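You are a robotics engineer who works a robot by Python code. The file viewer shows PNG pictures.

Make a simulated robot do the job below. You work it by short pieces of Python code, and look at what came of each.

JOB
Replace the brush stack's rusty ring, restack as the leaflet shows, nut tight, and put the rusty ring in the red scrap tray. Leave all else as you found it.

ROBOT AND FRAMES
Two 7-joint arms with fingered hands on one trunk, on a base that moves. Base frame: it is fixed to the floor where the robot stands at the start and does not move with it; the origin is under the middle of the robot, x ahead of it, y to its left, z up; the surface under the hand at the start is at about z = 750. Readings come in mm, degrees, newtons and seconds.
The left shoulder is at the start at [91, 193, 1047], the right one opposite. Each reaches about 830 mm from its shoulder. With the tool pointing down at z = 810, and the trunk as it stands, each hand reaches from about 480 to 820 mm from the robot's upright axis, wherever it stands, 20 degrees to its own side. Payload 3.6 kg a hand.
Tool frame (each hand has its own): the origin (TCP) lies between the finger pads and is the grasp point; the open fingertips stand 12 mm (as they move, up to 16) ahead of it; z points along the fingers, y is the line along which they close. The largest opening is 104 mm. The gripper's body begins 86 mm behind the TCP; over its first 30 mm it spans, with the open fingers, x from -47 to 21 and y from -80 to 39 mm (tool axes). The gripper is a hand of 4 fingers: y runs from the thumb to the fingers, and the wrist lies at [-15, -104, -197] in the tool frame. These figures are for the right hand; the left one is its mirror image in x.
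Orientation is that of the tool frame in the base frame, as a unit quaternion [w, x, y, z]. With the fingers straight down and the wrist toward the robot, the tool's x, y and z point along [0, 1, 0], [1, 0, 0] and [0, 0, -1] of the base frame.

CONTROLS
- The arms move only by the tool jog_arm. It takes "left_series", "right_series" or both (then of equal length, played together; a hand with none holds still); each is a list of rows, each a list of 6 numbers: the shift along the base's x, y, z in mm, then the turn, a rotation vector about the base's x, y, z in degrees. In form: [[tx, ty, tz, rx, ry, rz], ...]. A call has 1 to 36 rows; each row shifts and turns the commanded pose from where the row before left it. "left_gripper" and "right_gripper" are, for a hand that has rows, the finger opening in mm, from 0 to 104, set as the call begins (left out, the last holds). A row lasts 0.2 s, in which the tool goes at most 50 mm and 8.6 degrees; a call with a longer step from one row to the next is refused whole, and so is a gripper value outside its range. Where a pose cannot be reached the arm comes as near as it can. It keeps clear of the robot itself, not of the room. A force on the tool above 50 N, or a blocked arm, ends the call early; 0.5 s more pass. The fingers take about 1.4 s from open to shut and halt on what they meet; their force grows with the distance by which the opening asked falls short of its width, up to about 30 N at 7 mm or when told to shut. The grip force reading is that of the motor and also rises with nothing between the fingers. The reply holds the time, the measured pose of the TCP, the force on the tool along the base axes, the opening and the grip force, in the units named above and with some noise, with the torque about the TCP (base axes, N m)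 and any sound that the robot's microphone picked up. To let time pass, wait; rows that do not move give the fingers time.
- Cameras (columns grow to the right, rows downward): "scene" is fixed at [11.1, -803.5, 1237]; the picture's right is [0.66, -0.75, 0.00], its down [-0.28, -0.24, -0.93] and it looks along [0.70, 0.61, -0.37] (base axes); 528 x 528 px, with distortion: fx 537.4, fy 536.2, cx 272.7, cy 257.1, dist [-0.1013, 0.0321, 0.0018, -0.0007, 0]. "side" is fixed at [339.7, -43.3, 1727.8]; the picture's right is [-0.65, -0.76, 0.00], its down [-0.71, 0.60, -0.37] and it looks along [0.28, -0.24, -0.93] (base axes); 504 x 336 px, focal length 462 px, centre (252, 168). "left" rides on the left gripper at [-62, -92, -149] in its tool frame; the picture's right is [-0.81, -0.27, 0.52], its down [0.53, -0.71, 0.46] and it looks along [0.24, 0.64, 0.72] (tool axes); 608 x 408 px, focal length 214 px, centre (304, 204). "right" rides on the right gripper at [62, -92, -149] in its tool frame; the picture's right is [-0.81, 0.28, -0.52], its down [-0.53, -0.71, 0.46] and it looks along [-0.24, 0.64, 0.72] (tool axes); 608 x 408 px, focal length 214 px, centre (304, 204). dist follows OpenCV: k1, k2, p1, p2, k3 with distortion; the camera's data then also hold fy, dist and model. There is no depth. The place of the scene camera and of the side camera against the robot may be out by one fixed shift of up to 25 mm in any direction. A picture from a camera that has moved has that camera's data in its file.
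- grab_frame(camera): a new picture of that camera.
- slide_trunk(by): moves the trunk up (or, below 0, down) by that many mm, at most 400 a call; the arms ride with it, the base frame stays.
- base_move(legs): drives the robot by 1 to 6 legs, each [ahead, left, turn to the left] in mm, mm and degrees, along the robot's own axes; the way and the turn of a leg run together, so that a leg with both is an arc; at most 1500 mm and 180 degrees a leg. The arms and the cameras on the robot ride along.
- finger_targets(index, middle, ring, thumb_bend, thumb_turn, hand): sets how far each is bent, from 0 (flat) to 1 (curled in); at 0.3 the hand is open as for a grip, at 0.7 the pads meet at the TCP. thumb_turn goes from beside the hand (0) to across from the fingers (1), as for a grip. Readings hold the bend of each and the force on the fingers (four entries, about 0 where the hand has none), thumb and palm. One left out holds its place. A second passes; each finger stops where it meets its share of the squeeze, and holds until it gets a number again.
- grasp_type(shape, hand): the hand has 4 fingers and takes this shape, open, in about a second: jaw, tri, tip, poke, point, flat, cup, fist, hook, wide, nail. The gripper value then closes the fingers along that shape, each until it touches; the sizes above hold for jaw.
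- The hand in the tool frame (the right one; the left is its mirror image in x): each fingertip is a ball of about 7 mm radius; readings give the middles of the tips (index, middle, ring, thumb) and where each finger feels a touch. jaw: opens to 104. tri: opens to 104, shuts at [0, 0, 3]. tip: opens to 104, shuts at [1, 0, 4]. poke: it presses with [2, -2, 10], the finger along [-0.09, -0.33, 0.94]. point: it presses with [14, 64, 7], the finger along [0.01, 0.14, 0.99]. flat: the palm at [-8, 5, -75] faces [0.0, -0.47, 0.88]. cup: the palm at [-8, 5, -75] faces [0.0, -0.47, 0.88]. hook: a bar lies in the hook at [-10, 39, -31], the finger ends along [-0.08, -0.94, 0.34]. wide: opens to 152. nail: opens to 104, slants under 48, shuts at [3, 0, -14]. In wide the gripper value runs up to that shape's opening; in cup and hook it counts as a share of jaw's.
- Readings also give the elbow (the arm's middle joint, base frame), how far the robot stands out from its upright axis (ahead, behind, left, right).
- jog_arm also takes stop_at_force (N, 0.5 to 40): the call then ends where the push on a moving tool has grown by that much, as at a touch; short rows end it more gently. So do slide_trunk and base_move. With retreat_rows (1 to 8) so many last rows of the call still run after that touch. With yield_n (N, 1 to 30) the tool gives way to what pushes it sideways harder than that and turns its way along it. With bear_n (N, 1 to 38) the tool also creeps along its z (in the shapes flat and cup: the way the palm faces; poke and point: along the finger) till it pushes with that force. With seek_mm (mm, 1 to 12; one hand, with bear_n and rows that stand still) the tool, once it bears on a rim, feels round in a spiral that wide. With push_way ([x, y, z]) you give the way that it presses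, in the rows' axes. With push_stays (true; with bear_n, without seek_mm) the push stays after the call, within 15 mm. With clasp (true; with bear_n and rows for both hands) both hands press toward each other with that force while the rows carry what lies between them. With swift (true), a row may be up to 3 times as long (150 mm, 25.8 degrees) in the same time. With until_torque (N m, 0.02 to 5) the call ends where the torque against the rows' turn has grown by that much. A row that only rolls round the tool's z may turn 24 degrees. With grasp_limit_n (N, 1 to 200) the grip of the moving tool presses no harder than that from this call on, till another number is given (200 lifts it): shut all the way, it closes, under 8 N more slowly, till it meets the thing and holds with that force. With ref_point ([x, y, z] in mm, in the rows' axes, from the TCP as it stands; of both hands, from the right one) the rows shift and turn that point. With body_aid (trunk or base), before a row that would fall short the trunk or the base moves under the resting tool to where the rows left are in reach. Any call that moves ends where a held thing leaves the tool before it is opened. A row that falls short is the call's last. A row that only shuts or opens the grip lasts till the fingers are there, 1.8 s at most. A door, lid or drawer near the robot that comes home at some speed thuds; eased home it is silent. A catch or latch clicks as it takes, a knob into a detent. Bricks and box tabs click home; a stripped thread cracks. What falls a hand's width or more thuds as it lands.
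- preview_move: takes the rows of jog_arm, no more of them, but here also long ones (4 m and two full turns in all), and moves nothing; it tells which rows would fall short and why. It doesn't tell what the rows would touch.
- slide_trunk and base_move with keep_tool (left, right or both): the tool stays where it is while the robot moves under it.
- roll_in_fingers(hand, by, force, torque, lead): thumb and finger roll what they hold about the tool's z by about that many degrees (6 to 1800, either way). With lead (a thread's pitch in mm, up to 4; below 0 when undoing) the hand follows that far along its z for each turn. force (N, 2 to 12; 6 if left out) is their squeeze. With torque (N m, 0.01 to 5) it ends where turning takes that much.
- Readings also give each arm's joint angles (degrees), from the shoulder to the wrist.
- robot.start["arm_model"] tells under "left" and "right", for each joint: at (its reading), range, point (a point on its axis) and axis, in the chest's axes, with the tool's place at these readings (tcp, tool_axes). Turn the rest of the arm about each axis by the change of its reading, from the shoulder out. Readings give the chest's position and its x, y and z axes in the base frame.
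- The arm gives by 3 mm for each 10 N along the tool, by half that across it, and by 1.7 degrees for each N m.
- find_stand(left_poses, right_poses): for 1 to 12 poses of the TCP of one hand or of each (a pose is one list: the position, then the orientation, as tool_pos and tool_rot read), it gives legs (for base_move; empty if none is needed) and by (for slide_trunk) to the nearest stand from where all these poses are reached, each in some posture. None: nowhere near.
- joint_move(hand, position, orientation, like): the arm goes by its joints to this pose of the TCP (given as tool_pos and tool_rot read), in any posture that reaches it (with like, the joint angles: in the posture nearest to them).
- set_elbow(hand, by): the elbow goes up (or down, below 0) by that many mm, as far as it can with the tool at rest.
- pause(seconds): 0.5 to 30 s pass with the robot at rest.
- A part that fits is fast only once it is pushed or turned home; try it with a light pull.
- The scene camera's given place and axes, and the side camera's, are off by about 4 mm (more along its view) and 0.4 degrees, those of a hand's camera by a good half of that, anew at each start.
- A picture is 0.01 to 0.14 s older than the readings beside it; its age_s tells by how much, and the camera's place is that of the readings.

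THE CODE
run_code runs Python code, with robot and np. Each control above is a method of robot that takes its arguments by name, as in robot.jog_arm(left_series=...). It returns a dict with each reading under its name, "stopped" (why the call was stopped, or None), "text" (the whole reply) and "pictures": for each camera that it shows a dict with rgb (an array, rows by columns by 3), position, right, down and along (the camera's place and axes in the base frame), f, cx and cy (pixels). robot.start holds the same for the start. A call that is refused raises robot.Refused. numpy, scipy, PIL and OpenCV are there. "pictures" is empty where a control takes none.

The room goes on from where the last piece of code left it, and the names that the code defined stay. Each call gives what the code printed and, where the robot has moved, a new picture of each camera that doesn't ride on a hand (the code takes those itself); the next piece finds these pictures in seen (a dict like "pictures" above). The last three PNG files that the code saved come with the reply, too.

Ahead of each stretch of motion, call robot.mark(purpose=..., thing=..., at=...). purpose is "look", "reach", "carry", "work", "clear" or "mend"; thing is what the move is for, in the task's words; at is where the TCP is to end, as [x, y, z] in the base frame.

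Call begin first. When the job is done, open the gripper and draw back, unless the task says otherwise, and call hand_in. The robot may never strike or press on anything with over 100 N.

Request:
begin()

```text
The code runs in /workdir/runs/start0.
clock: 0.0
left_tool_pos: [577.6, 70.2, 1024.5]
left_tool_rot: [0.001, 0.707, 0.707, 0.0]
left_force: [0.5, -0.3, 1.0]
left_ft_torque: [0.01, 0.02, 0.04]
left_grip_width: 103.6
left_gripper_force: 0.1
left_shape: jaw
left_bend: [0.3, 0.3, 0.3, 0.3, 0.97]
left_finger forces: [0.0, 0.0, 0.0, 0.0, 0.0, 0.0]
left_fingertips: [[-5.9, 57.3, 3.3], [10.6, 58.8, 4.1], [28.6, 60.1, -0.4], [0.1, -58.5, 2.1]]
left_joint angles: [118.0, 20.7, -45.4, 99.1, 48.9, -115.2, 52.0]
left_elbow: [391.5, 283.5, 1026.1]
right_tool_pos: [444.6, -319.8, 1011.7]
right_tool_rot: [0.0, 0.707, 0.707, 0.0]
right_force: [-0.1, 0.2, -0.2]
right_ft_torque: [0.0, 0.01, 0.01]
right_grip_width: 103.4
right_gripper_force: 0.0
right_shape: jaw
right_bend: [0.3, 0.3, 0.3, 0.3, 0.97]
right_finger forces: [0.0, 0.0, 0.0, 0.0, 0.0, 0.0]
right_fingertips: [[5.8, 58.1, 3.2], [-10.9, 59.4, 4.3], [-27.9, 59.0, 0.5], [0.9, -58.9, 1.6]]
right_joint angles: [49.8, 120.0, 2.2, 124.9, 102.2, -56.3, 37.9]
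right_elbow: [78.3, -462.8, 1205.4]
trunk travel left (down, up): [-275.0, 261.0]
robot x, y, heading: [-3.1, 3.5, 0.1]
stands out: [654.0, 288.0, 357.0, 541.0]
chest position: [75.7, -0.4, 1057.9]
chest axes: [[0.8142, 0.0, -0.5806], [0.0, 1.0, 0.0], [0.5806, 0.0, 0.8142]]
at 0 s; pictures: scene, side
```

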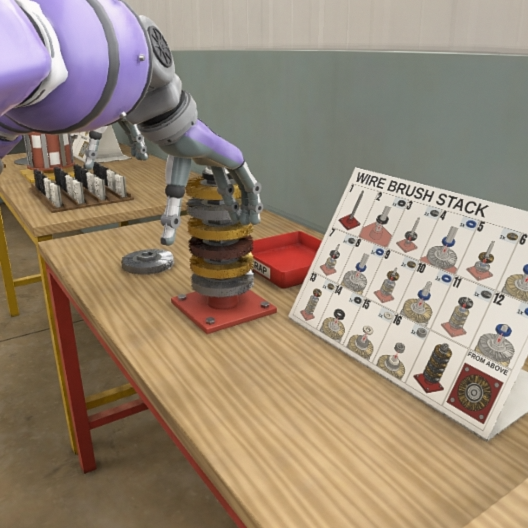

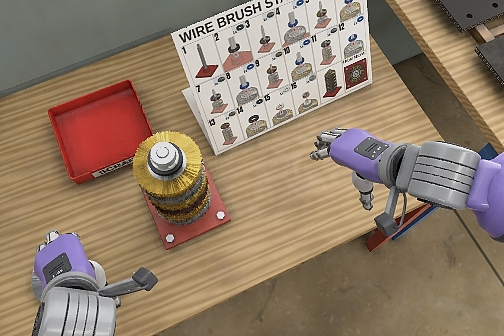

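```python
from PIL import Image
import cv2, os
print(robot.start.keys())
print(robot.start['arm_model'])
pics={}
for c in ['scene','side','left','right']:
    r=robot.grab_frame(camera=c)
    p=r['pictures'][c]; pics[c]=p
    print(c,{k:v for k,v in p.items() if k!='rgb'})
    Image.fromarray(p['rgb']).save(f'{c}0.png')
def crop(p,box,s,name):
    im=Image.fromarray(p['rgb'] if isinstance(p,dict) else p).crop(box)
    im=im.resize((int(im.width*s),int(im.height*s)),Image.LANCZOS); im.save(name)
crop(pics['scene'],(280,155,528,450),4,'a.png')
crop(pics['left'],(0,0,608,408),2,'b.png')
crop(pics['right'],(0,0,608,408),2,'c.png')
print(os.getcwd())
```

```text
dict_keys(['stopped', 'text', 'clock', 'left_tool_pos', 'left_tool_rot', 'left_force', 'left_ft_torque', 'left_grip_width', 'left_gripper_force', 'left_shape', 'left_bend', 'left_finger forces', 'left_fingertips', 'left_joint angles', 'left_elbow', 'right_tool_pos', 'right_tool_rot', 'right_force', 'right_ft_torque', 'right_grip_width', 'right_gripper_force', 'right_shape', 'right_bend', 'right_finger forces', 'right_fingertips', 'right_joint angles', 'right_elbow', 'trunk travel left (down, up)', 'robot x, y, heading', 'stands out', 'chest position', 'chest axes', 'pictures', 'arm_model'])
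{'left': {'at': [118.01, 20.7, -45.35, 99.14, 48.86, -115.17, 52.0], 'range': [[-66.0, 170.0], [-23.0, 147.0], [-147.0, 147.0], [2.0, 144.0], [-164.0, 164.0], [-115.0, 115.0], [-172.0, 172.0]], 'point': [[20.0, 124.6, 0.0], [20.0, 192.6, 0.0], [97.3, 225.7, 41.1], [274.5, 283.5, 158.6], [275.9, 224.9, 235.4], [229.3, 85.2, 364.6], [281.7, 85.2, 348.0]], 'axis': [[0.0, -1.0, 0.0], [-0.4697, 0.0, 0.8829], [-0.8258, -0.3535, -0.4393], [0.5535, -0.6574, -0.5114], [0.2378, 0.7132, -0.6594], [-0.237, -0.6157, -0.7515], [-0.9537, -0.0001, 0.3008]], 'slides': [False, False, False, False, False, False, False], 'tcp': [428.9, 70.2, 264.6], 'tool_axes': [[-0.0001, 1.0, 0.0], [0.8142, 0.0001, 0.5806], [0.5806, 0.0001, -0.8142]]}, 'right': {'at': [49.83, 119.97, 2.17, 124.87, 102.19, -56.31, 37.86], 'range': [[-66.0, 170.0], [-23.0, 147.0], [-147.0, 147.0], [2.0, 144.0], [-164.0, 164.0], [-115.0, 115.0], [-172.0, 172.0]], 'point': [[20.0, -124.6, 0.0], [20.0, -192.6, 0.0], [-15.7, -273.7, 30.2], [-81.0, -462.3, 123.4], [-12.9, -435.7, 186.6], [129.4, -335.6, 276.6], [181.8, -335.6, 260.0]], 'axis': [[0.0, -1.0, 0.0], [-0.6451, 0.0, -0.7641], [-0.3817, -0.8663, 0.3222], [-0.686, 0.4992, 0.5294], [0.7265, 0.5109, 0.4596], [0.185, -0.7895, 0.5852], [0.9536, 0.0003, -0.301]], 'slides': [False, False, False, False, False, False, False], 'tcp': [328.9, -320.6, 176.6], 'tool_axes': [[-0.0003, 1.0, 0.0001], [0.8143, 0.0002, 0.5805], [0.5805, 0.0002, -0.8143]]}}
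scene {'position': array([  11.1, -803.5, 1237. ]), 'right': array([ 0.6584, -0.7527,  0.    ]), 'down': array([-0.2762, -0.2416, -0.9302]), 'along': array([ 0.7002,  0.6124, -0.367 ]), 'f': 537.4, 'cx': 272.7, 'cy': 257.1, 'fy': 536.2, 'dist': array([-0.1013,  0.0321,  0.0018, -0.0007,  0.    ]), 'model': 'radial', 'age_s': 0.034}
side {'position': array([ 339.7,  -43.3, 1727.8]), 'right': array([-0.6486, -0.7611,  0.    ]), 'down': array([-0.7068,  0.6023, -0.3711]), 'along': array([ 0.2824, -0.2407, -0.9286]), 'f': 461.6, 'cx': 252.0, 'cy': 168.0, 'age_s': 0.038}
left {'position': array([ 485.6,    8.4, 1173.5]), 'right': array([-0.2748, -0.8108, -0.5168]), 'down': array([-0.7132,  0.5323, -0.456 ]), 'along': array([ 0.6449,  0.2431, -0.7245]), 'f': 213.6, 'cx': 304.0, 'cy': 204.0, 'age_s': 0.022}
right {'position': array([ 353.7, -259.2, 1160. ]), 'right': array([ 0.2749, -0.8112,  0.516 ]), 'down': array([-0.714 , -0.5318, -0.4555]), 'along': array([ 0.6439, -0.2432, -0.7254]), 'f': 213.6, 'cx': 304.0, 'cy': 204.0, 'age_s': 0.04}
/workdir/runs/start0
at 0 s; pictures: a.png, b.png, c.png
```

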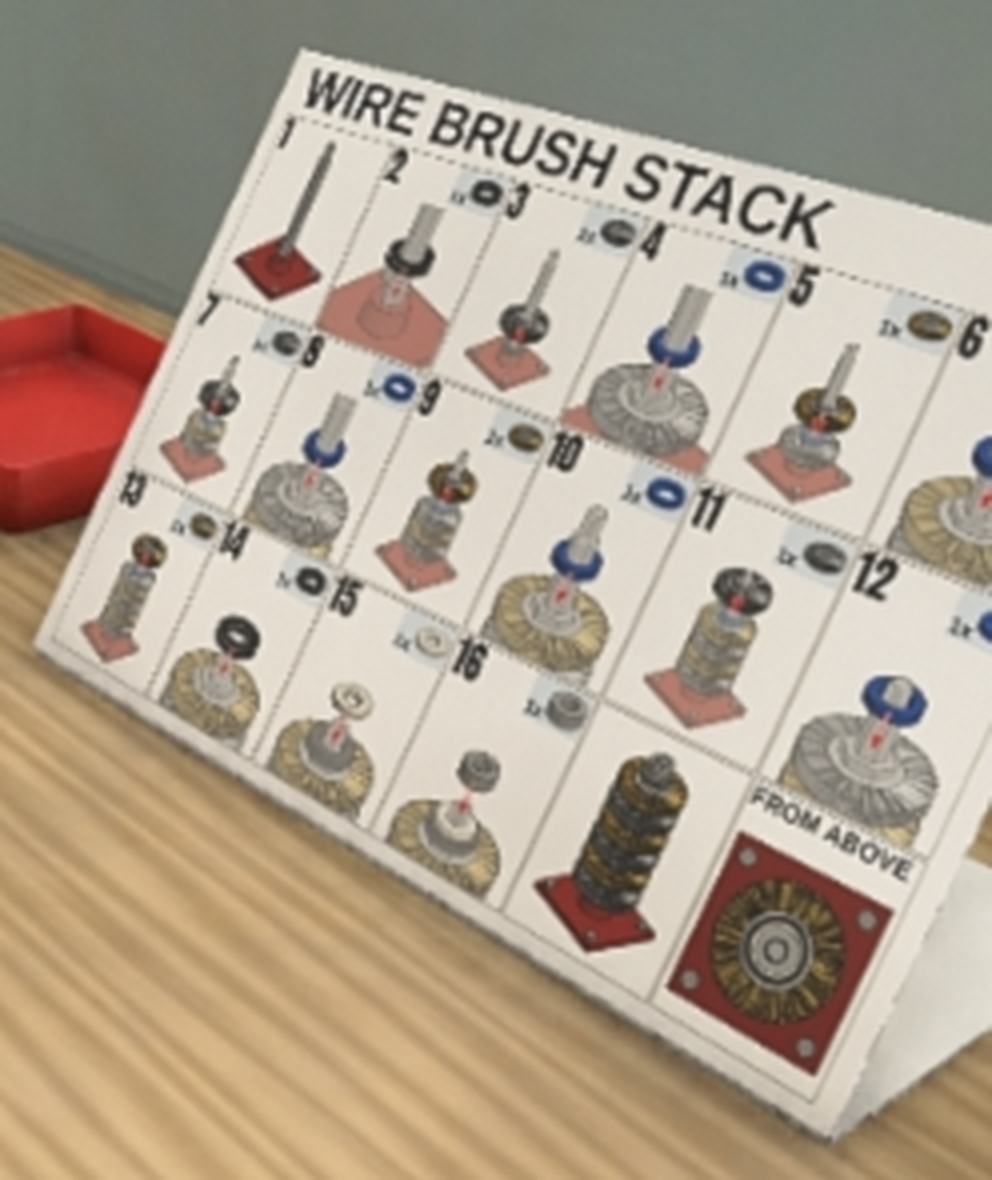

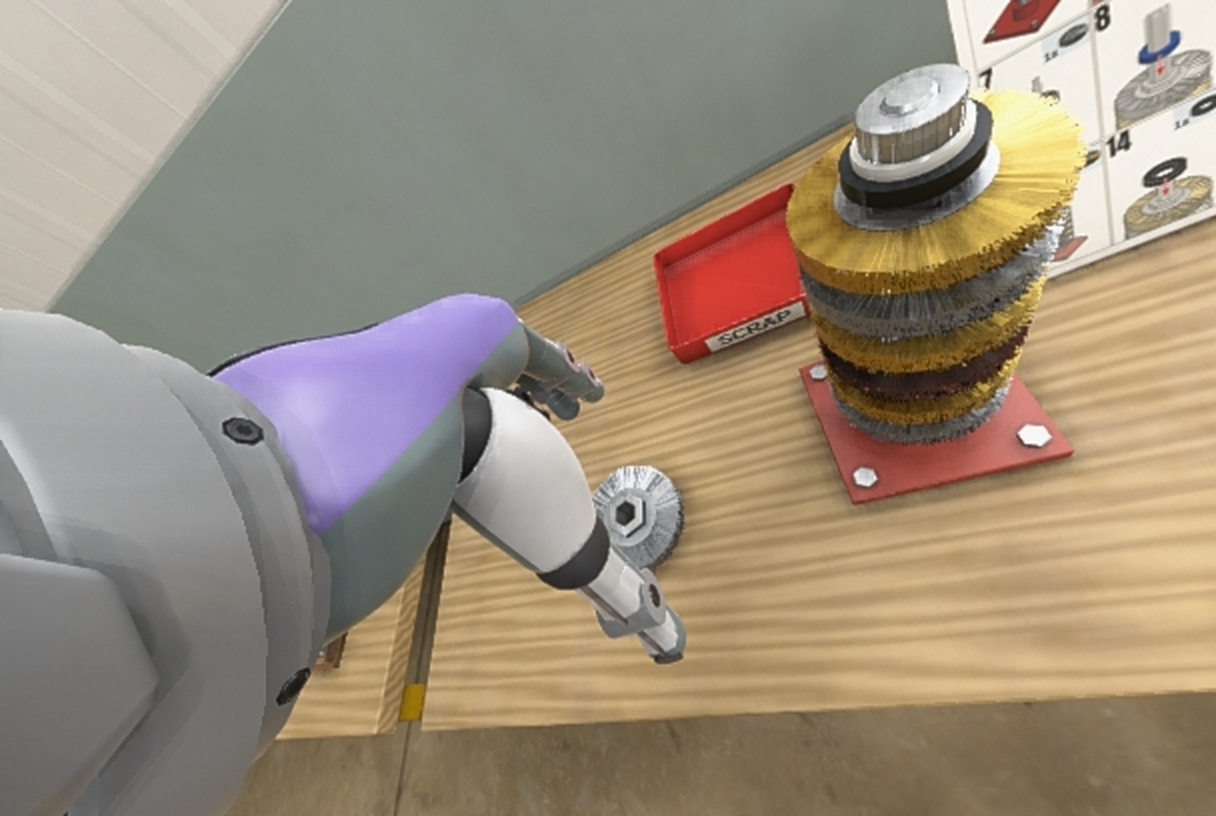

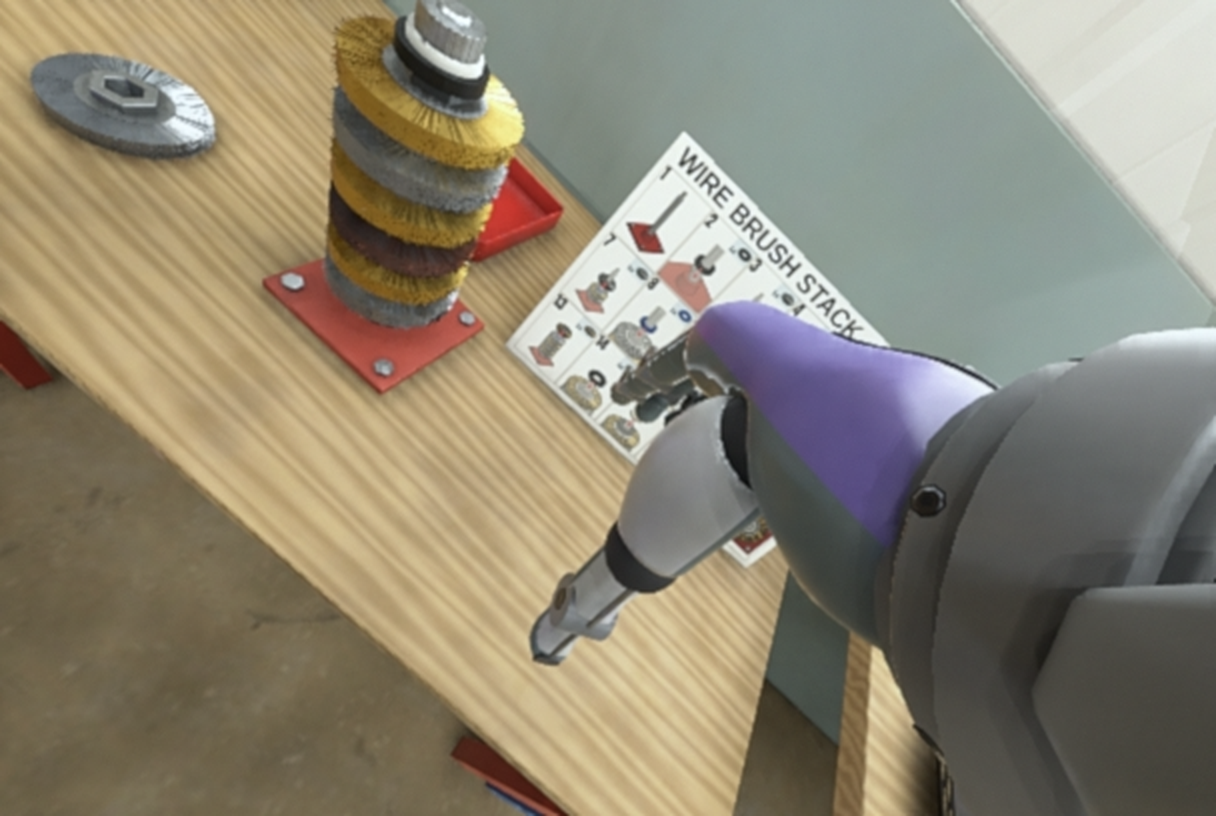

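```python
def avg(c,n=6):
    ims=[];p=None
    for i in range(n):
        p=robot.grab_frame(camera=c)['pictures'][c]
        ims.append(p['rgb'].astype(np.float32))
    q=dict(p); q['rgb']=np.clip(np.mean(ims,0)+.5,0,255).astype(np.uint8)
    return q
P0={c:avg(c) for c in ['scene','side','left','right']}
crop(P0['scene'],(110,150,300,340),6,'a.png')
crop(P0['side'],(160,0,390,160),6,'b.png')
crop(P0['left'],(380,15,560,260),5,'c.png')
```

```text
at 0 s; pictures: a.png, b.png, c.png
```

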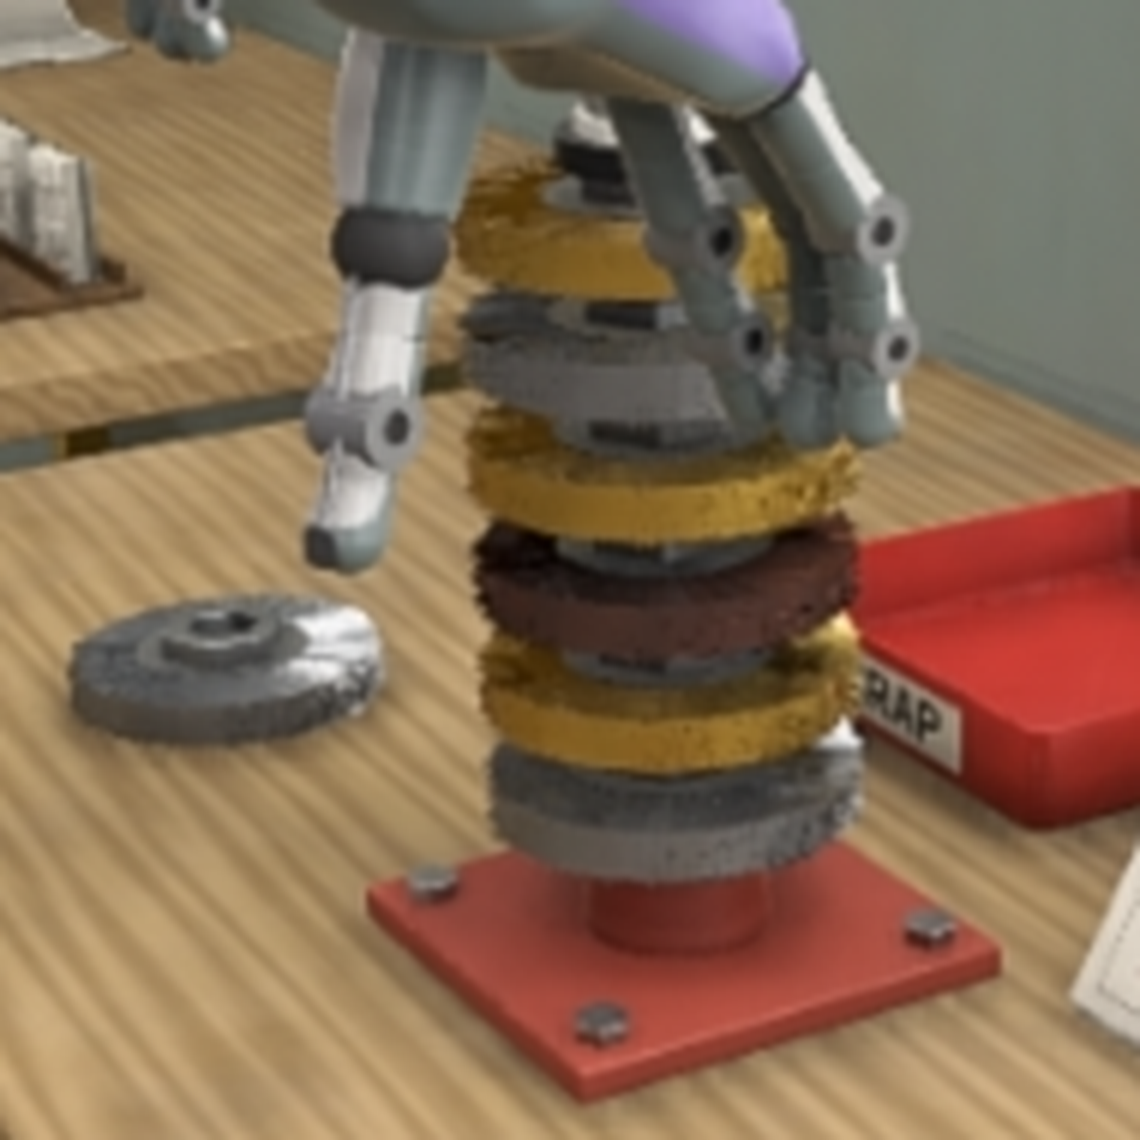

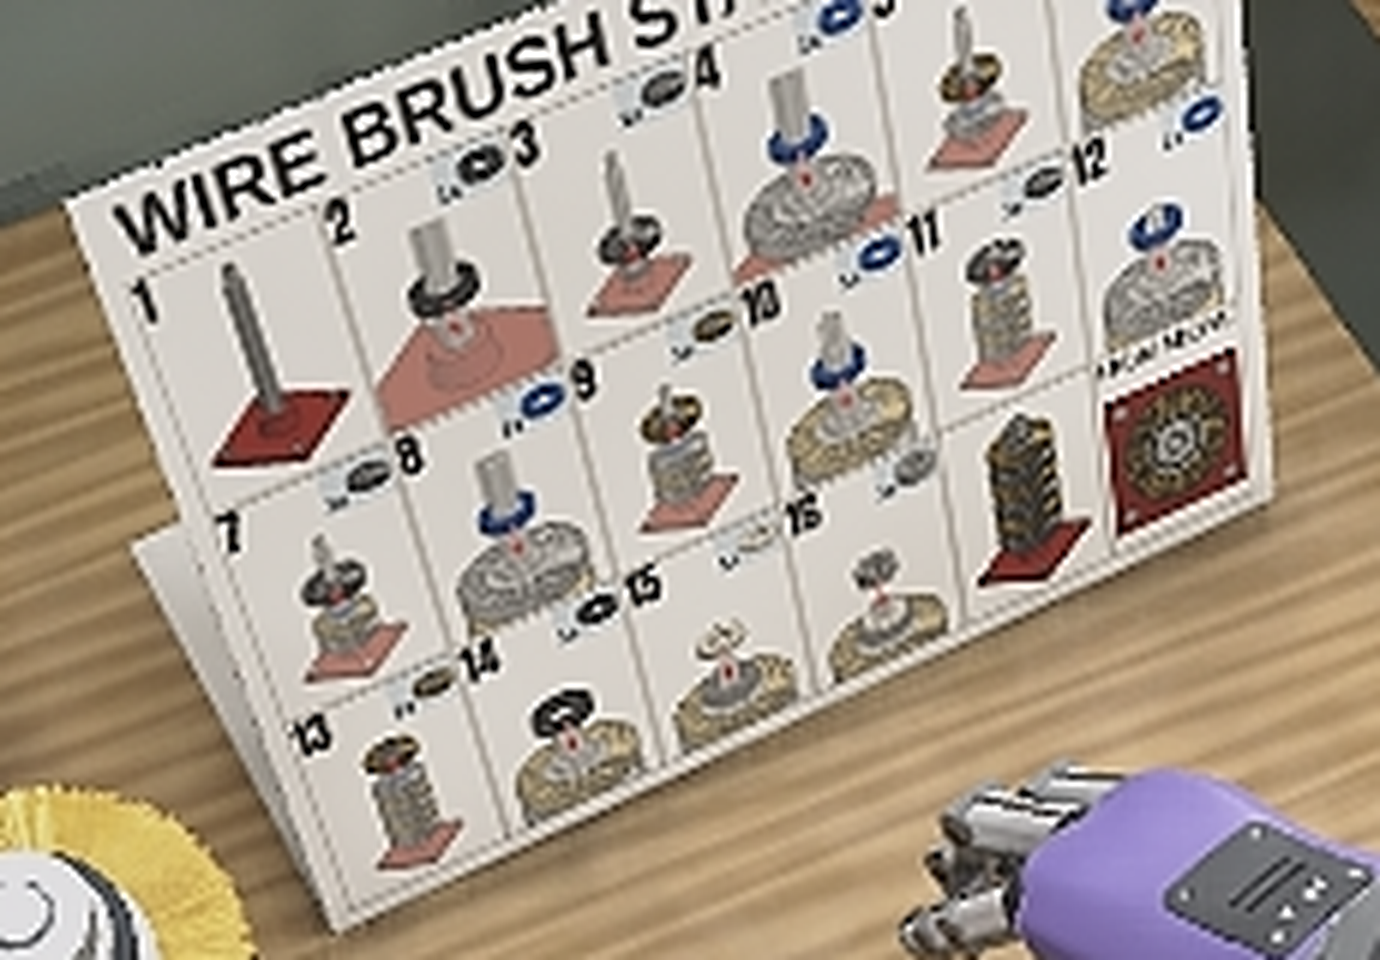

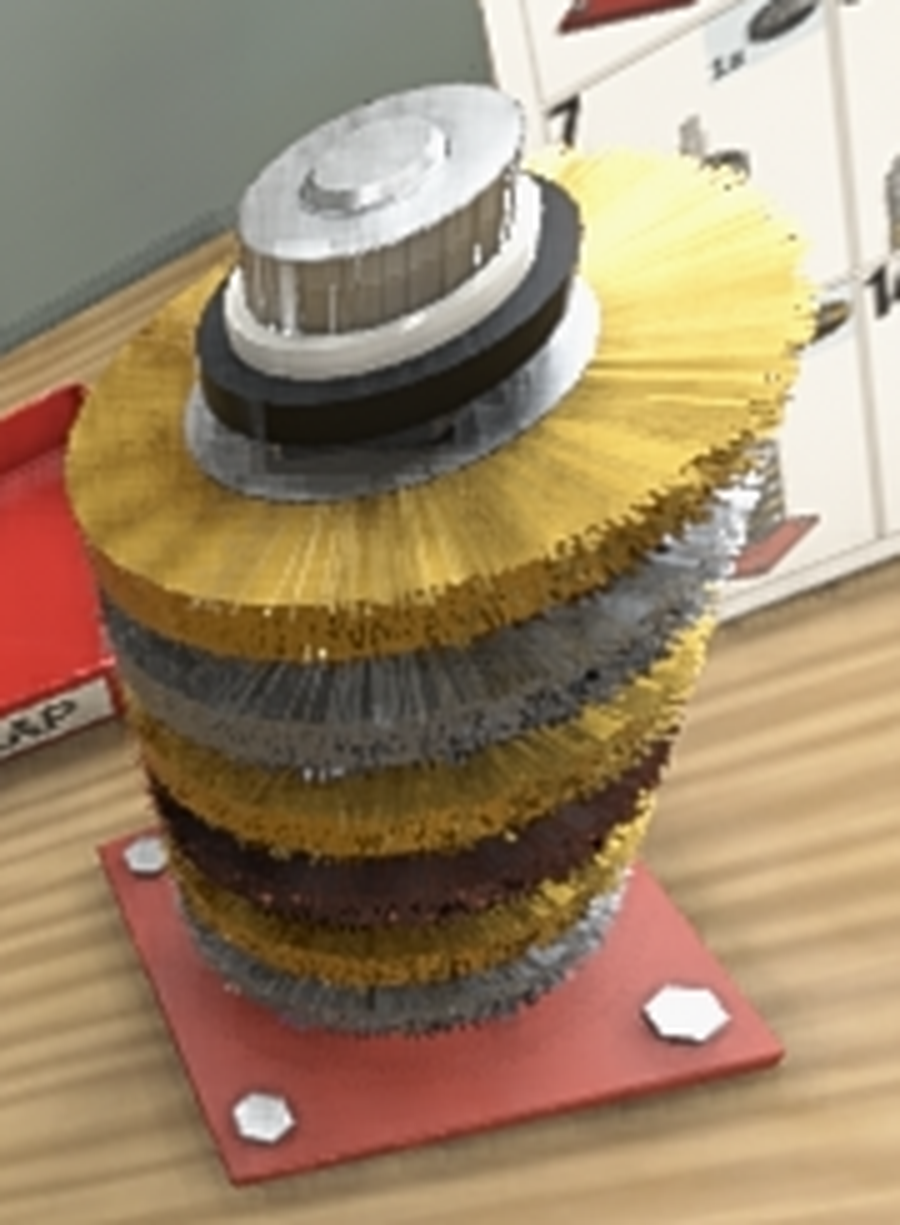

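```python
from scipy.spatial.transform import Rotation as Rot
from scipy.optimize import least_squares
def Kof(p): return np.array([[p['f'],0,p['cx']],[0,p.get('fy',p['f']),p['cy']],[0,0,1.]])
def Rof(p): return np.array([p['right'],p['down'],p['along']],float)
def ray(p,u,v):
    d=p.get('dist')
    if d is not None:
        x,y=cv2.undistortPoints(np.array([[[u,v]]],float),Kof(p),np.array(d,float))[0,0]
    else: x,y=(u-p['cx'])/p['f'],(v-p['cy'])/p['f']
    r=Rof(p).T@np.array([x,y,1.]); return r/np.linalg.norm(r)
def proj(p,X):
    X=np.atleast_2d(np.array(X,float)); c=(X-p['position'])@Rof(p).T
    x=c[:,0]/c[:,2]; y=c[:,1]/c[:,2]
    d=p.get('dist')
    if d is not None:
        r2=x*x+y*y; k=1+d[0]*r2+d[1]*r2**2+d[4]*r2**3
        x,y=x*k+2*d[2]*x*y+d[3]*(r2+2*x*x), y*k+d[2]*(r2+2*y*y)+2*d[3]*x*y
    return np.c_[p['f']*x+p['cx'],p.get('fy',p['f'])*y+p['cy']]
def onz(p,u,v,z):
    r=ray(p,u,v); return p['position']+r*(z-p['position'][2])/r[2]
def tri(obs):
    A=np.zeros((3,3));b=np.zeros(3)
    for p,u,v in obs:
        r=ray(p,u,v);M=np.eye(3)-np.outer(r,r);A+=M;b+=M@p['position']
    X=np.linalg.solve(A,b)
    return X,[np.round(proj(p,X)[0]-[u,v],1) for p,u,v in obs]
from PIL import ImageDraw
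def gcrop(p,box,s,name,step=10,pts=None,lines=None):
    im=Image.fromarray(p['rgb']).crop(box)
    im=im.resize((int(im.width*s),int(im.height*s)),Image.BICUBIC)
    d=ImageDraw.Draw(im)
    if step:
        for u in range((box[0]//step+1)*step,box[2],step):
            x=(u-box[0])*s; d.line([(x,0),(x,8)],fill=(255,0,255)); d.text((x+2,8),str(u),fill=(255,0,255))
        for v in range((box[1]//step+1)*step,box[3],step):
            y=(v-box[1])*s; d.line([(0,y),(8,y)],fill=(255,0,255)); d.text((10,y-5),str(v),fill=(255,0,255))
    if pts is not None:
        for u,v in pts:
            x,y=(u-box[0])*s,(v-box[1])*s; d.ellipse([x-1.5,y-1.5,x+1.5,y+1.5],fill=(0,255,0))
    if lines is not None:
        for L in lines:
            d.line([((u-box[0])*s,(v-box[1])*s) for u,v in L],fill=(0,255,0))
    if name: im.save(name)
    return im
gcrop(P0['side'],(120,120,240,260),8,'a.png')
gcrop(P0['right'],(120,0,290,205),6,'b.png')
i1=gcrop(P0['right'],(5,15,120,90),8,None); i2=gcrop(P0['left'],(285,225,350,295),8,None)
W=Image.new('RGB',(i1.width+i2.width,600)); W.paste(i1,(0,0)); W.paste(i2,(i1.width,0)); W.save('c.png')
```

```text
at 0 s; pictures: a.png, b.png, c.png
```

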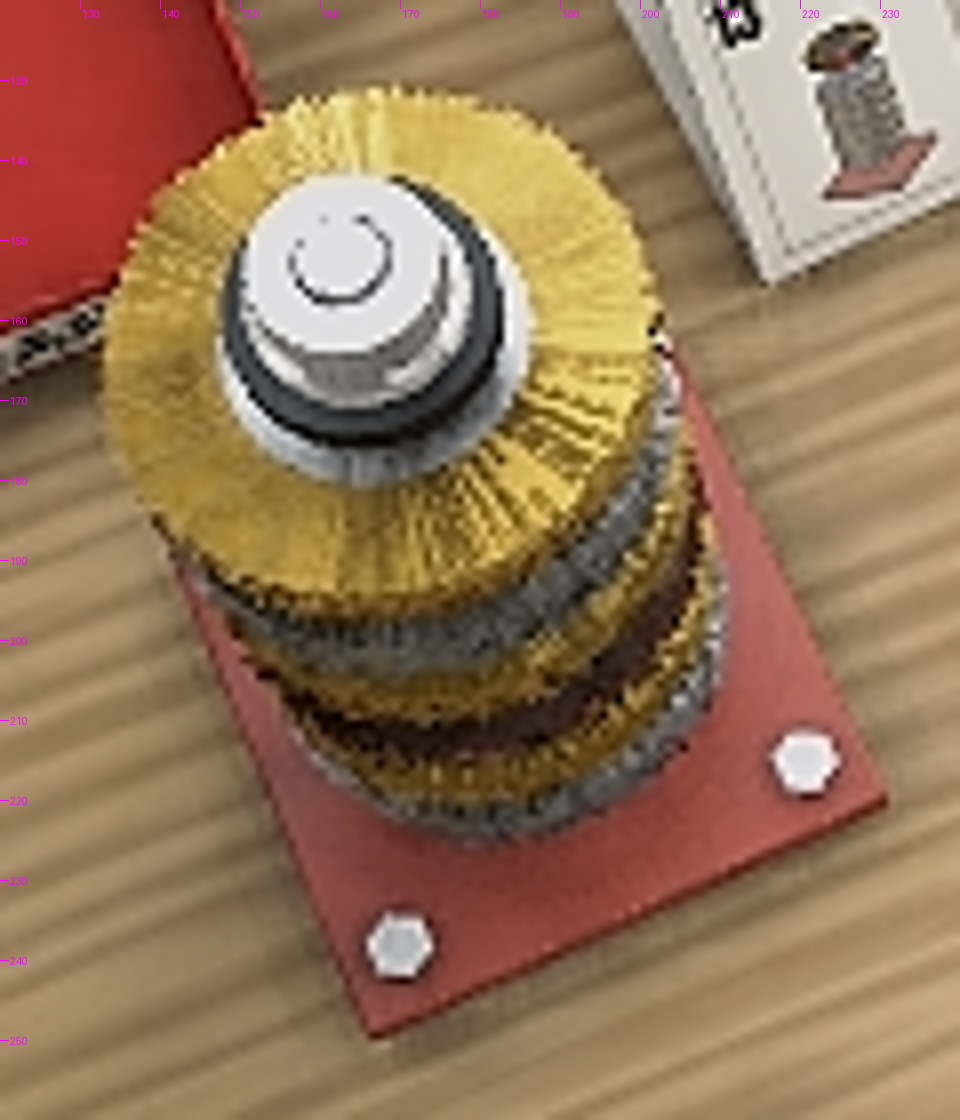

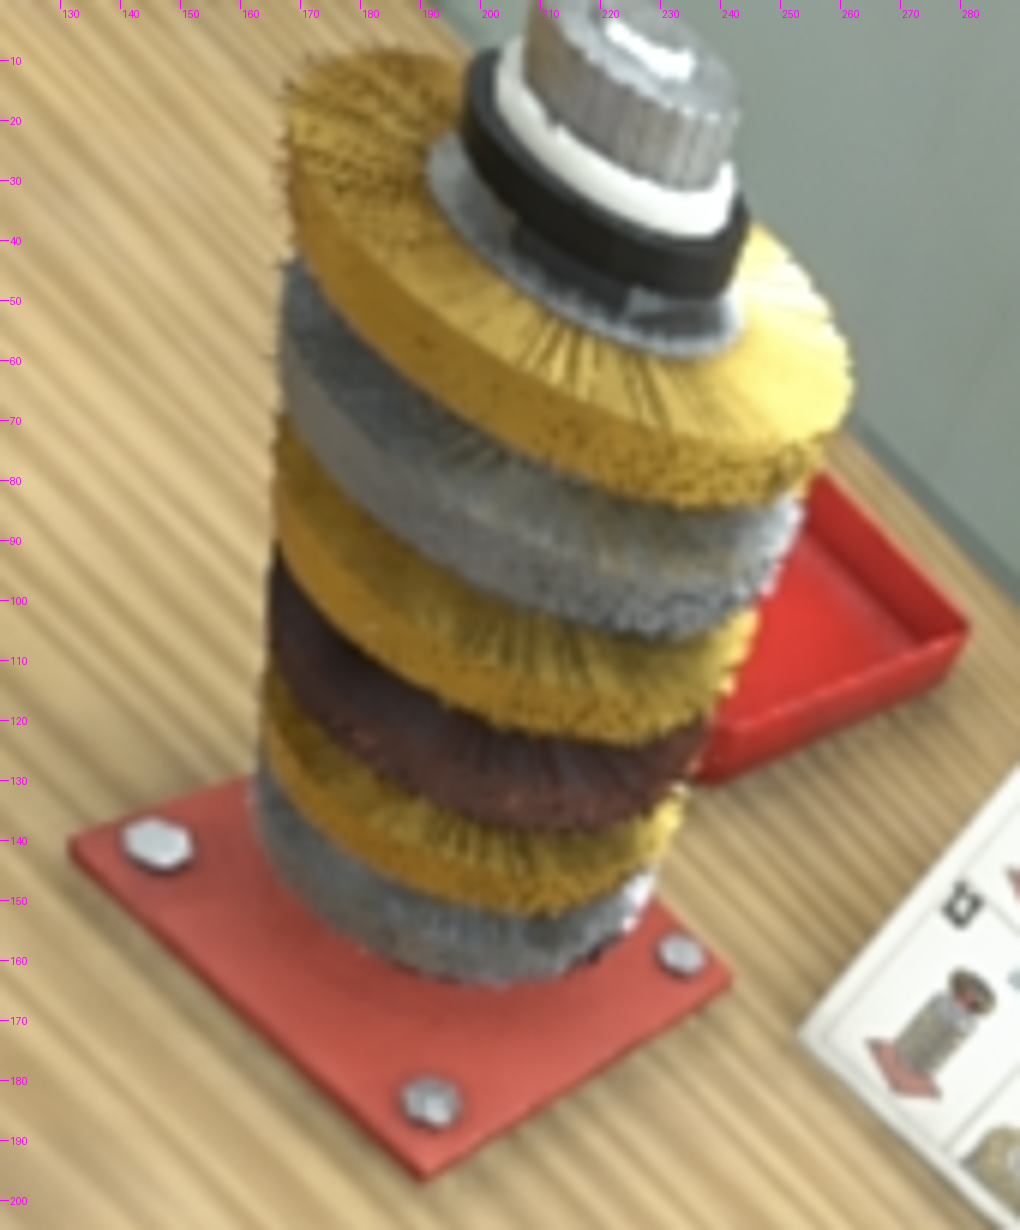

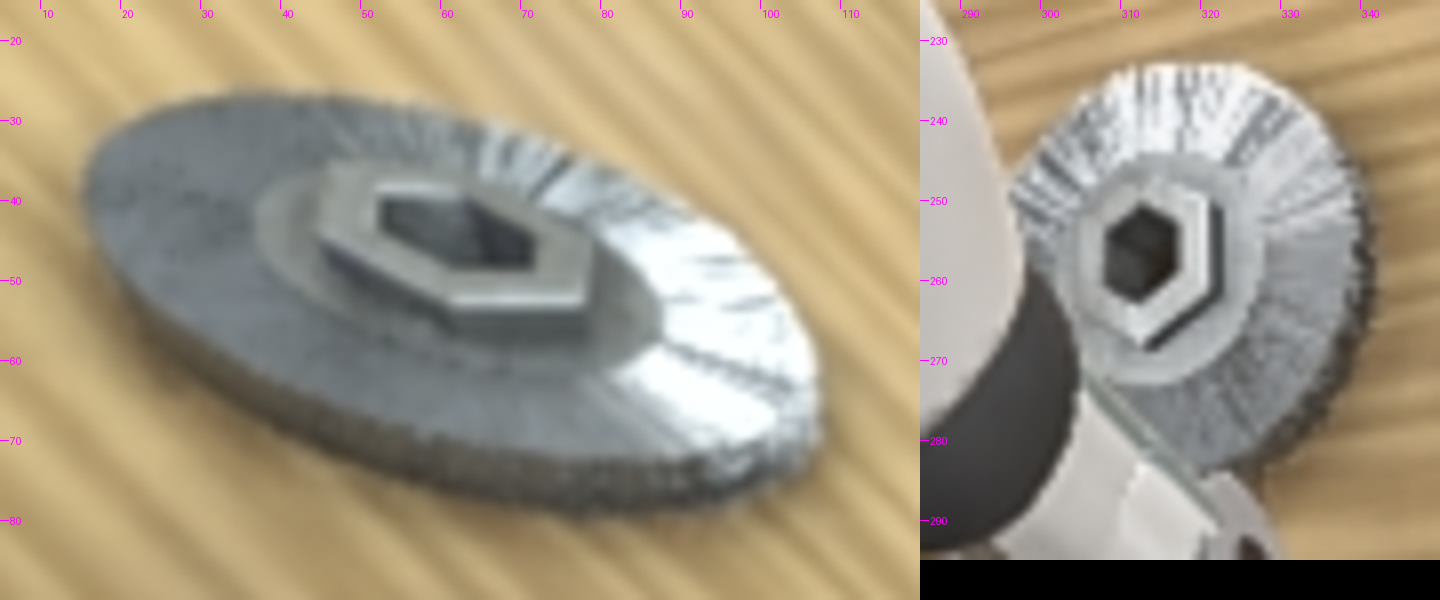

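```python
S,D,L,R=P0['scene'],P0['side'],P0['left'],P0['right']
obs={'A':[(L,432.6,238.4),(R,146.2,140.6),(D,170,238.1),(S,182,297)],
'B':[(L,517.2,217.4),(R,191.7,183.3),(D,220.7,215.3),(S,210.3,320.3)],
'top':[(L,454.8,47),(R,228,7.5),(D,162.5,152.3)],
'spare':[(L,312.8,256.6),(R,62,43.3),(S,147,254.3)]}
for k,o in obs.items():
    print(k,'hands',tri(o[:2]),'all',tri(o))
print('C',tri([(R,233.5,159),(S,265,304.3)]), onz(R,233.5,159,765))
print('D',onz(L,409.4,186,765))
gcrop(P0['side'],(0,0,504,336),3,'a.png',step=20)
gcrop(P0['scene'],(0,100,528,528),3,'b.png',step=20)
```

```text
A hands (array([619.65901588, -50.16194887, 764.73201207]), [array([0.1, 0.2]), array([ 0.2, -0.1])]) all (array([613.52629843, -51.74638877, 778.12345014]), [array([ 2.8, -0. ]), array([-1.6, -2.7]), array([-0.2,  3.8]), array([4.4, 0.3])])
B hands (array([ 589.60964661, -162.29391089,  765.99580086]), [array([0.1, 0.4]), array([ 0.3, -0.2])]) all (array([ 584.86005109, -162.07283868,  777.38414611]), [array([ 4.6, -0.2]), array([-0.5, -1.8]), array([-1. ,  3.5]), array([3.9, 0.2])])
top hands (array([ 662.5428529 , -122.44023371, 1035.33370762]), [array([0.1, 1.4]), array([ 0.6, -0.8])]) all (array([ 664.65060043, -125.03131877, 1034.97668684]), [array([ 1.3, -0.9]), array([3.3, 1. ]), array([-1.4,  2.4])])
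spare hands (array([696.59405652, 165.25898257, 778.41266979]), [array([ 0. , -0.1]), array([-0.1, -0. ])]) all (array([684.72049891, 158.22622359, 792.86196586]), [array([1.1, 1.4]), array([-5. , -3.8]), array([3.1, 0.6])])
C (array([ 685.18620828, -194.797647  ,  783.05985383]), [array([-0.,  0.]), array([ 0.1, -0. ])]) [ 701.20695972 -191.74322733  765.        ]
D [732.76218855 -79.21440019 765.        ]
at 0 s; pictures: a.png, b.png
```

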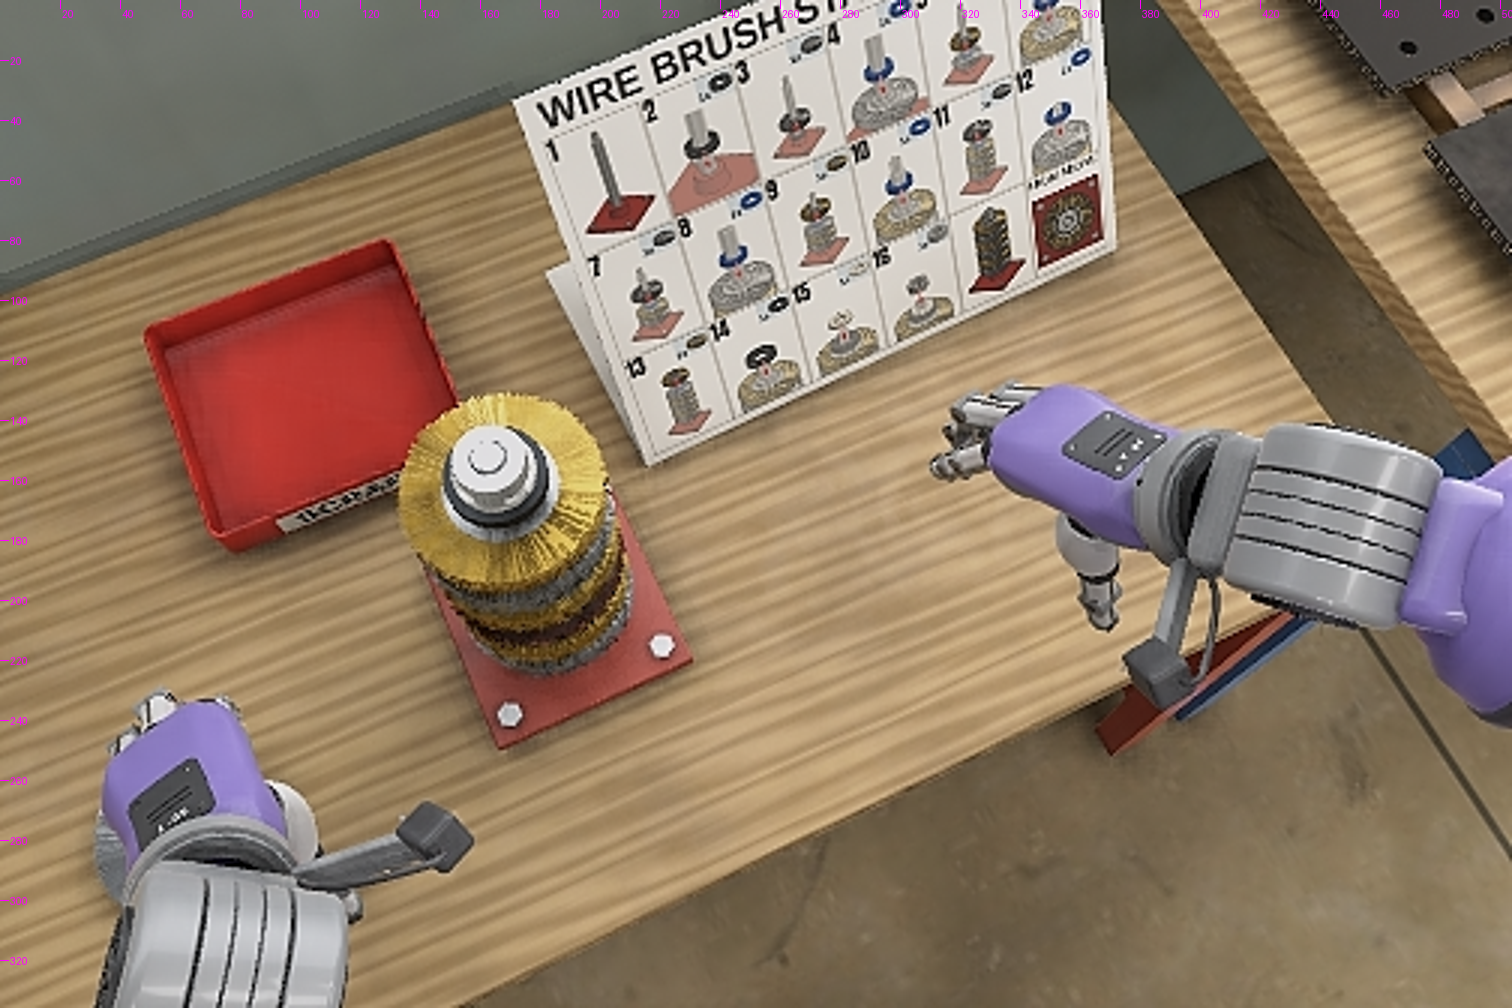

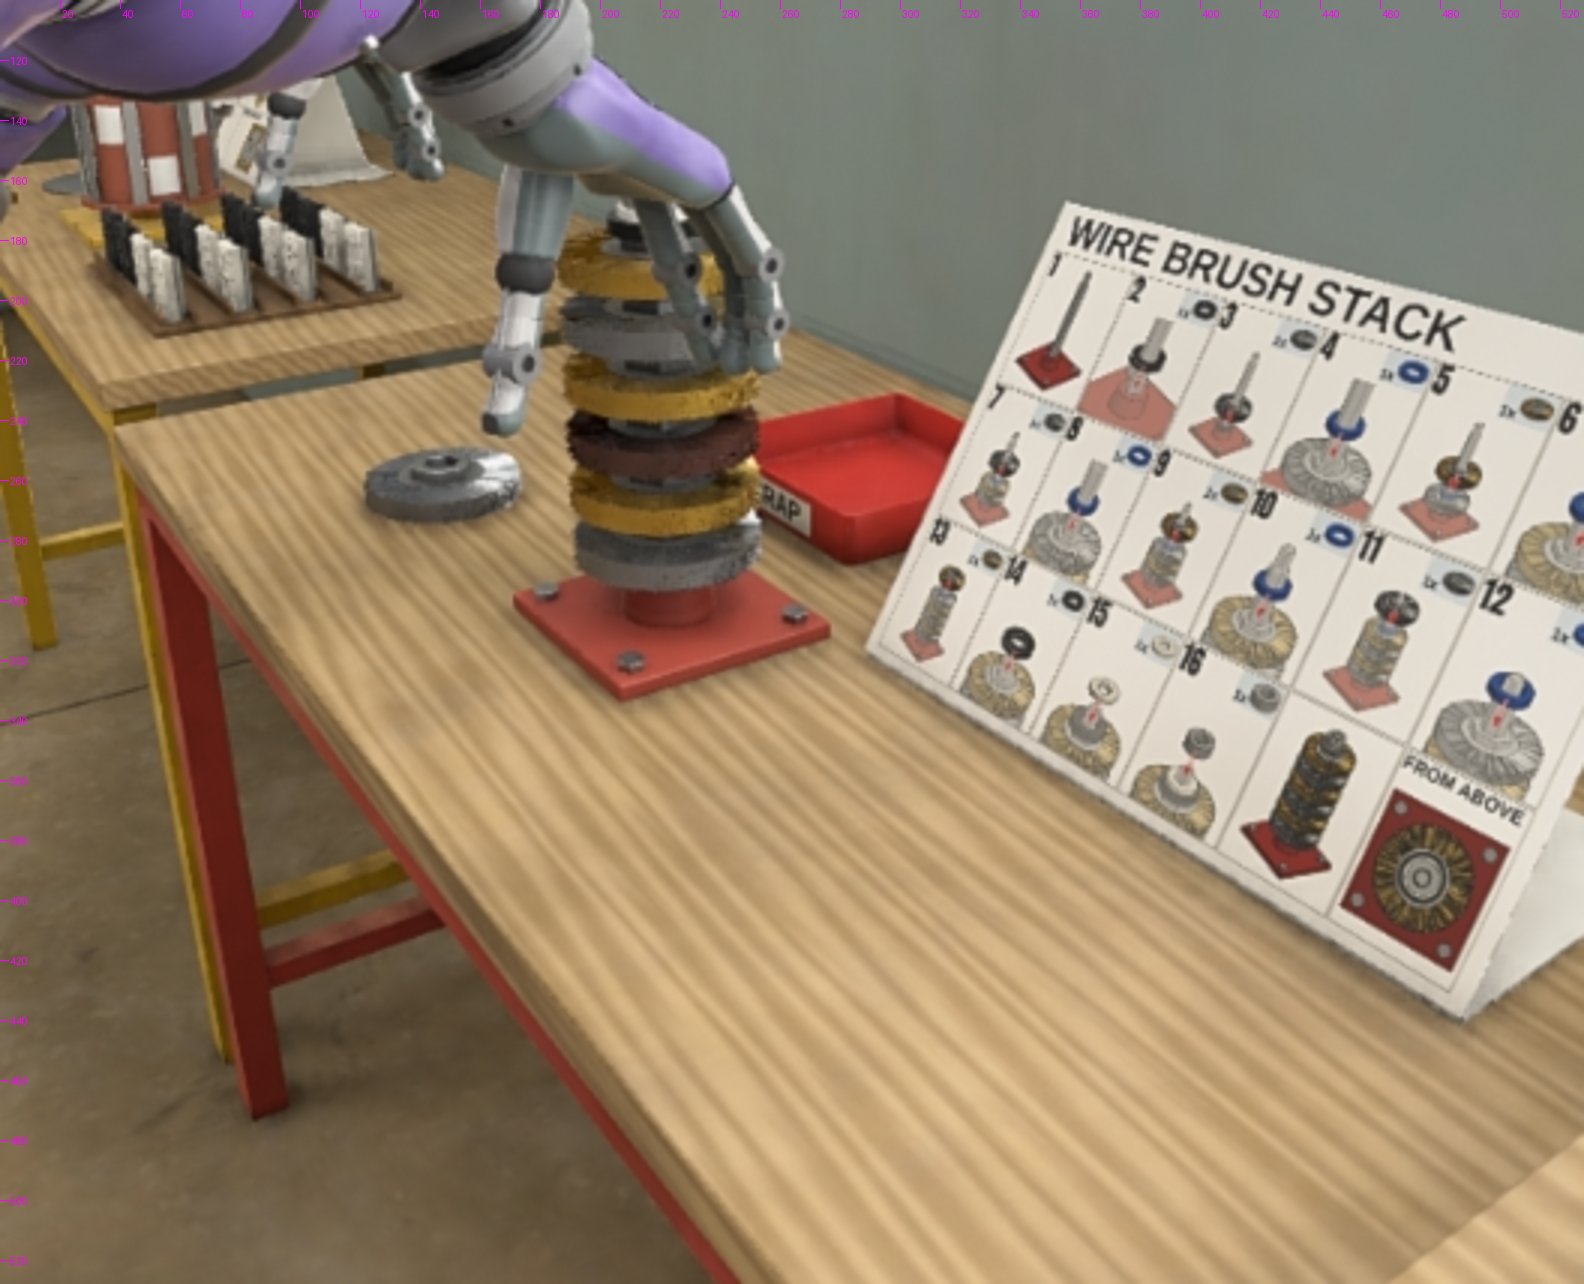

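```python
obs={'A':[('left',432.6,238.4),('right',146.2,140.6),('side',170,238.1),('scene',182,297)],
'B':[('left',517.2,217.4),('right',191.7,183.3),('side',220.7,215.3),('scene',210.3,320.3)],
'C':[('right',233.5,159),('scene',265,304.3)],
'top':[('left',454.8,47),('right',228,7.5),('side',162.5,152.3)],
'spare':[('left',312.8,256.6),('right',62,43.3),('scene',147,254.3)],
'leafBL':[('right',252.8,172.3),('side',216,155.5),('scene',288.7,316.3)],
'leafTL':[('right',342,65.5),('side',171,33.3),('scene',355.3,167)],
'leafBR':[('right',374,283),('side',372,83),('scene',488,439.3)],
'trayFR':[('right',281.5,104.5),('side',130,80)],
'trayFL':[('left',327.5,128.5),('side',48.5,110),('scene',298.5,231.5)],
'plA':[('left',427,250.7),('right',131.7,142),('side',166.6,249.6),('scene',171.2,300.5)],
'plB':[('left',536.3,226.5),('right',190.7,196),('side',230.9,220),('scene',207.7,331)],
}
cams=['scene','side','left','right']
names=list(obs)
def adj(p,dp,dr):
    q=dict(p); Rm=Rot.from_rotvec(np.radians(dr)).as_matrix()
    q['position']=p['position']+dp
    for k in ['right','down','along']: q[k]=Rm@p[k]
    return q
def unpack(x):
    sh=x[:3]; C={}
    for i,c in enumerate(cams):
        dp=x[3+6*i:6+6*i]+(sh if i<2 else 0); C[c]=adj(P0[c],dp,x[6+6*i:9+6*i])
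    return C,x[27:].reshape(-1,3)
def res(x):
    C,X=unpack(x); r=list(x[:3]/15)
    for i in range(4):
        s=(2.5,.25) if i<2 else (1.4,.14)
        r+=list(x[3+6*i:6+6*i]/s[0])+list(x[6+6*i:9+6*i]/s[1])
    for n,Xp in zip(names,X):
        for c,u,v in obs[n]: r+=list((proj(C[c],Xp)[0]-[u,v])/0.5)
    return np.array(r)
x0=np.r_[np.zeros(27),np.concatenate([tri([(P0[c],u,v) for c,u,v in obs[n]])[0] for n in names])]
sol=least_squares(res,x0,loss='soft_l1')
C0,X=unpack(sol.x); np.set_printoptions(precision=2,suppress=True,linewidth=150)
print(sol.x[:3]);print(sol.x[3:27].reshape(4,6))
for n,Xp in zip(names,X): print(n,Xp,[np.round(proj(C0[c],Xp)[0]-[u,v],1) for c,u,v in obs[n]])
for nm,c,u,v,z in [('tblNL','scene',39,243,750),('edge','side',152,336,750),('edge','side',373,229,750),('right','side',443,139,750),('right','side',372,37,750),('far','side',0,98,750),('trayNL','side',78,184,752),('trayNLtop','side',72,176,785),('traymid','side',100,133,752),('D','left',409.4,186,765),('leafback','side',182,90,750)]:
    print(nm,onz(C0[c],u,v,z))
```

```text
[  7.93   3.62 -10.9 ]
[[ 2.54  0.22 -2.19 -0.09  0.17 -0.4 ]
 [-2.06 -0.12  1.69  0.03  0.37  0.37]
 [-0.16  0.16 -0.72 -0.02 -0.03 -0.03]
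 [ 0.09 -0.19  0.84  0.   -0.02 -0.05]]
A [619.67 -50.38 765.19] [array([ 0.1, -0.1]), array([-0.1,  0.1]), array([-0.2,  0.3]), array([ 0.3, -0.1])]
B [ 589.94 -162.48  765.67] [array([0. , 0.1]), array([0.2, 0.1]), array([-0.1,  0.3]), array([ 0.2, -0.2])]
C [ 703.42 -191.81  763.66] [array([-0.,  0.]), array([ 0., -0.])]
top [ 662.73 -122.59 1035.59] [array([-0. ,  0.3]), array([ 0.2, -0.3]), array([ 0.5, -0.1])]
spare [697.76 165.88 777.1 ] [array([-0.3, -0.3]), array([-0. ,  0.7]), array([-0.3, -0.4])]
leafBL [ 710.21 -244.16  753.37] [array([-0. ,  0.2]), array([-0.1, -0.1]), array([-0.1, -0. ])]
leafTL [ 857.87 -278.32 1013.95] [array([ 0.1, -0.2]), array([ 0.1, -0.2]), array([-0.2,  0.4])]
leafBR [ 617.63 -655.53  750.91] [array([-1. ,  0.1]), array([ 0.2, -0.4]), array([-0. , -0.1])]
trayFR [ 975.3  -201.41  789.23] [array([0.2, 0. ]), array([-0.1,  0.1])]
trayFL [1031.61  -14.    784.04] [array([-0.1, -0.5]), array([-0. ,  0.4]), array([0.1, 0.1])]
plA [607.99 -31.38 755.15] [array([0.2, 0.4]), array([-0.1, -0.5]), array([-0. , -0.1]), array([0.5, 0.2])]
plB [ 570.67 -174.21  755.68] [array([ 0.1, -0.4]), array([ 0.1, -0. ]), array([-0.2,  0.1]), array([-0.4,  0.2])]
tblNL [601.86 505.84 750.  ]
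edge [489.21  92.1  750.  ]
edge [ 360.43 -396.36  750.  ]
right [ 405.89 -673.4   750.  ]
right [ 712.76 -751.96  750.  ]
far [1160.02   58.16  750.  ]
trayNL [852.96  32.63 752.  ]
trayNLtop [859.54  30.21 785.  ]
traymid [927.2  -73.75 752.  ]
D [732.43 -79.24 765.  ]
leafback [ 898.34 -288.73  750.  ]
at 0 s; pictures: none, as the robot has not moved
```

```python
AX=np.array([662.2,-121.8])
def circ(c,r,z,n=72,a0=0):
    a=np.radians(a0)+np.linspace(0,2*np.pi,n+1); return np.c_[c[0]+r*np.cos(a),c[1]+r*np.sin(a),np.full(n+1,z)]
def fitcirc(obsl,c0,r0,z0,fix=None):
    def f(x):
        c=x[:2] if fix is None else fix
        r=[]
        for p,u,v in obsl:
            X=onz(p,u,v,x[3]); r.append(np.hypot(*(X[:2]-c))-x[2])
        return r+[1e-3*(x[0]-c0[0]),1e-3*(x[1]-c0[1])]
    s=least_squares(f,[c0[0],c0[1],r0,z0]); return s.x,np.round(s.fun[:-2],1)
gcrop(C0['left'],(385,20,550,155),8,'a.png')
gcrop(C0['right'],(160,0,270,100),10,'b.png')
```

```text
at 0 s; pictures: a.png, b.png
```

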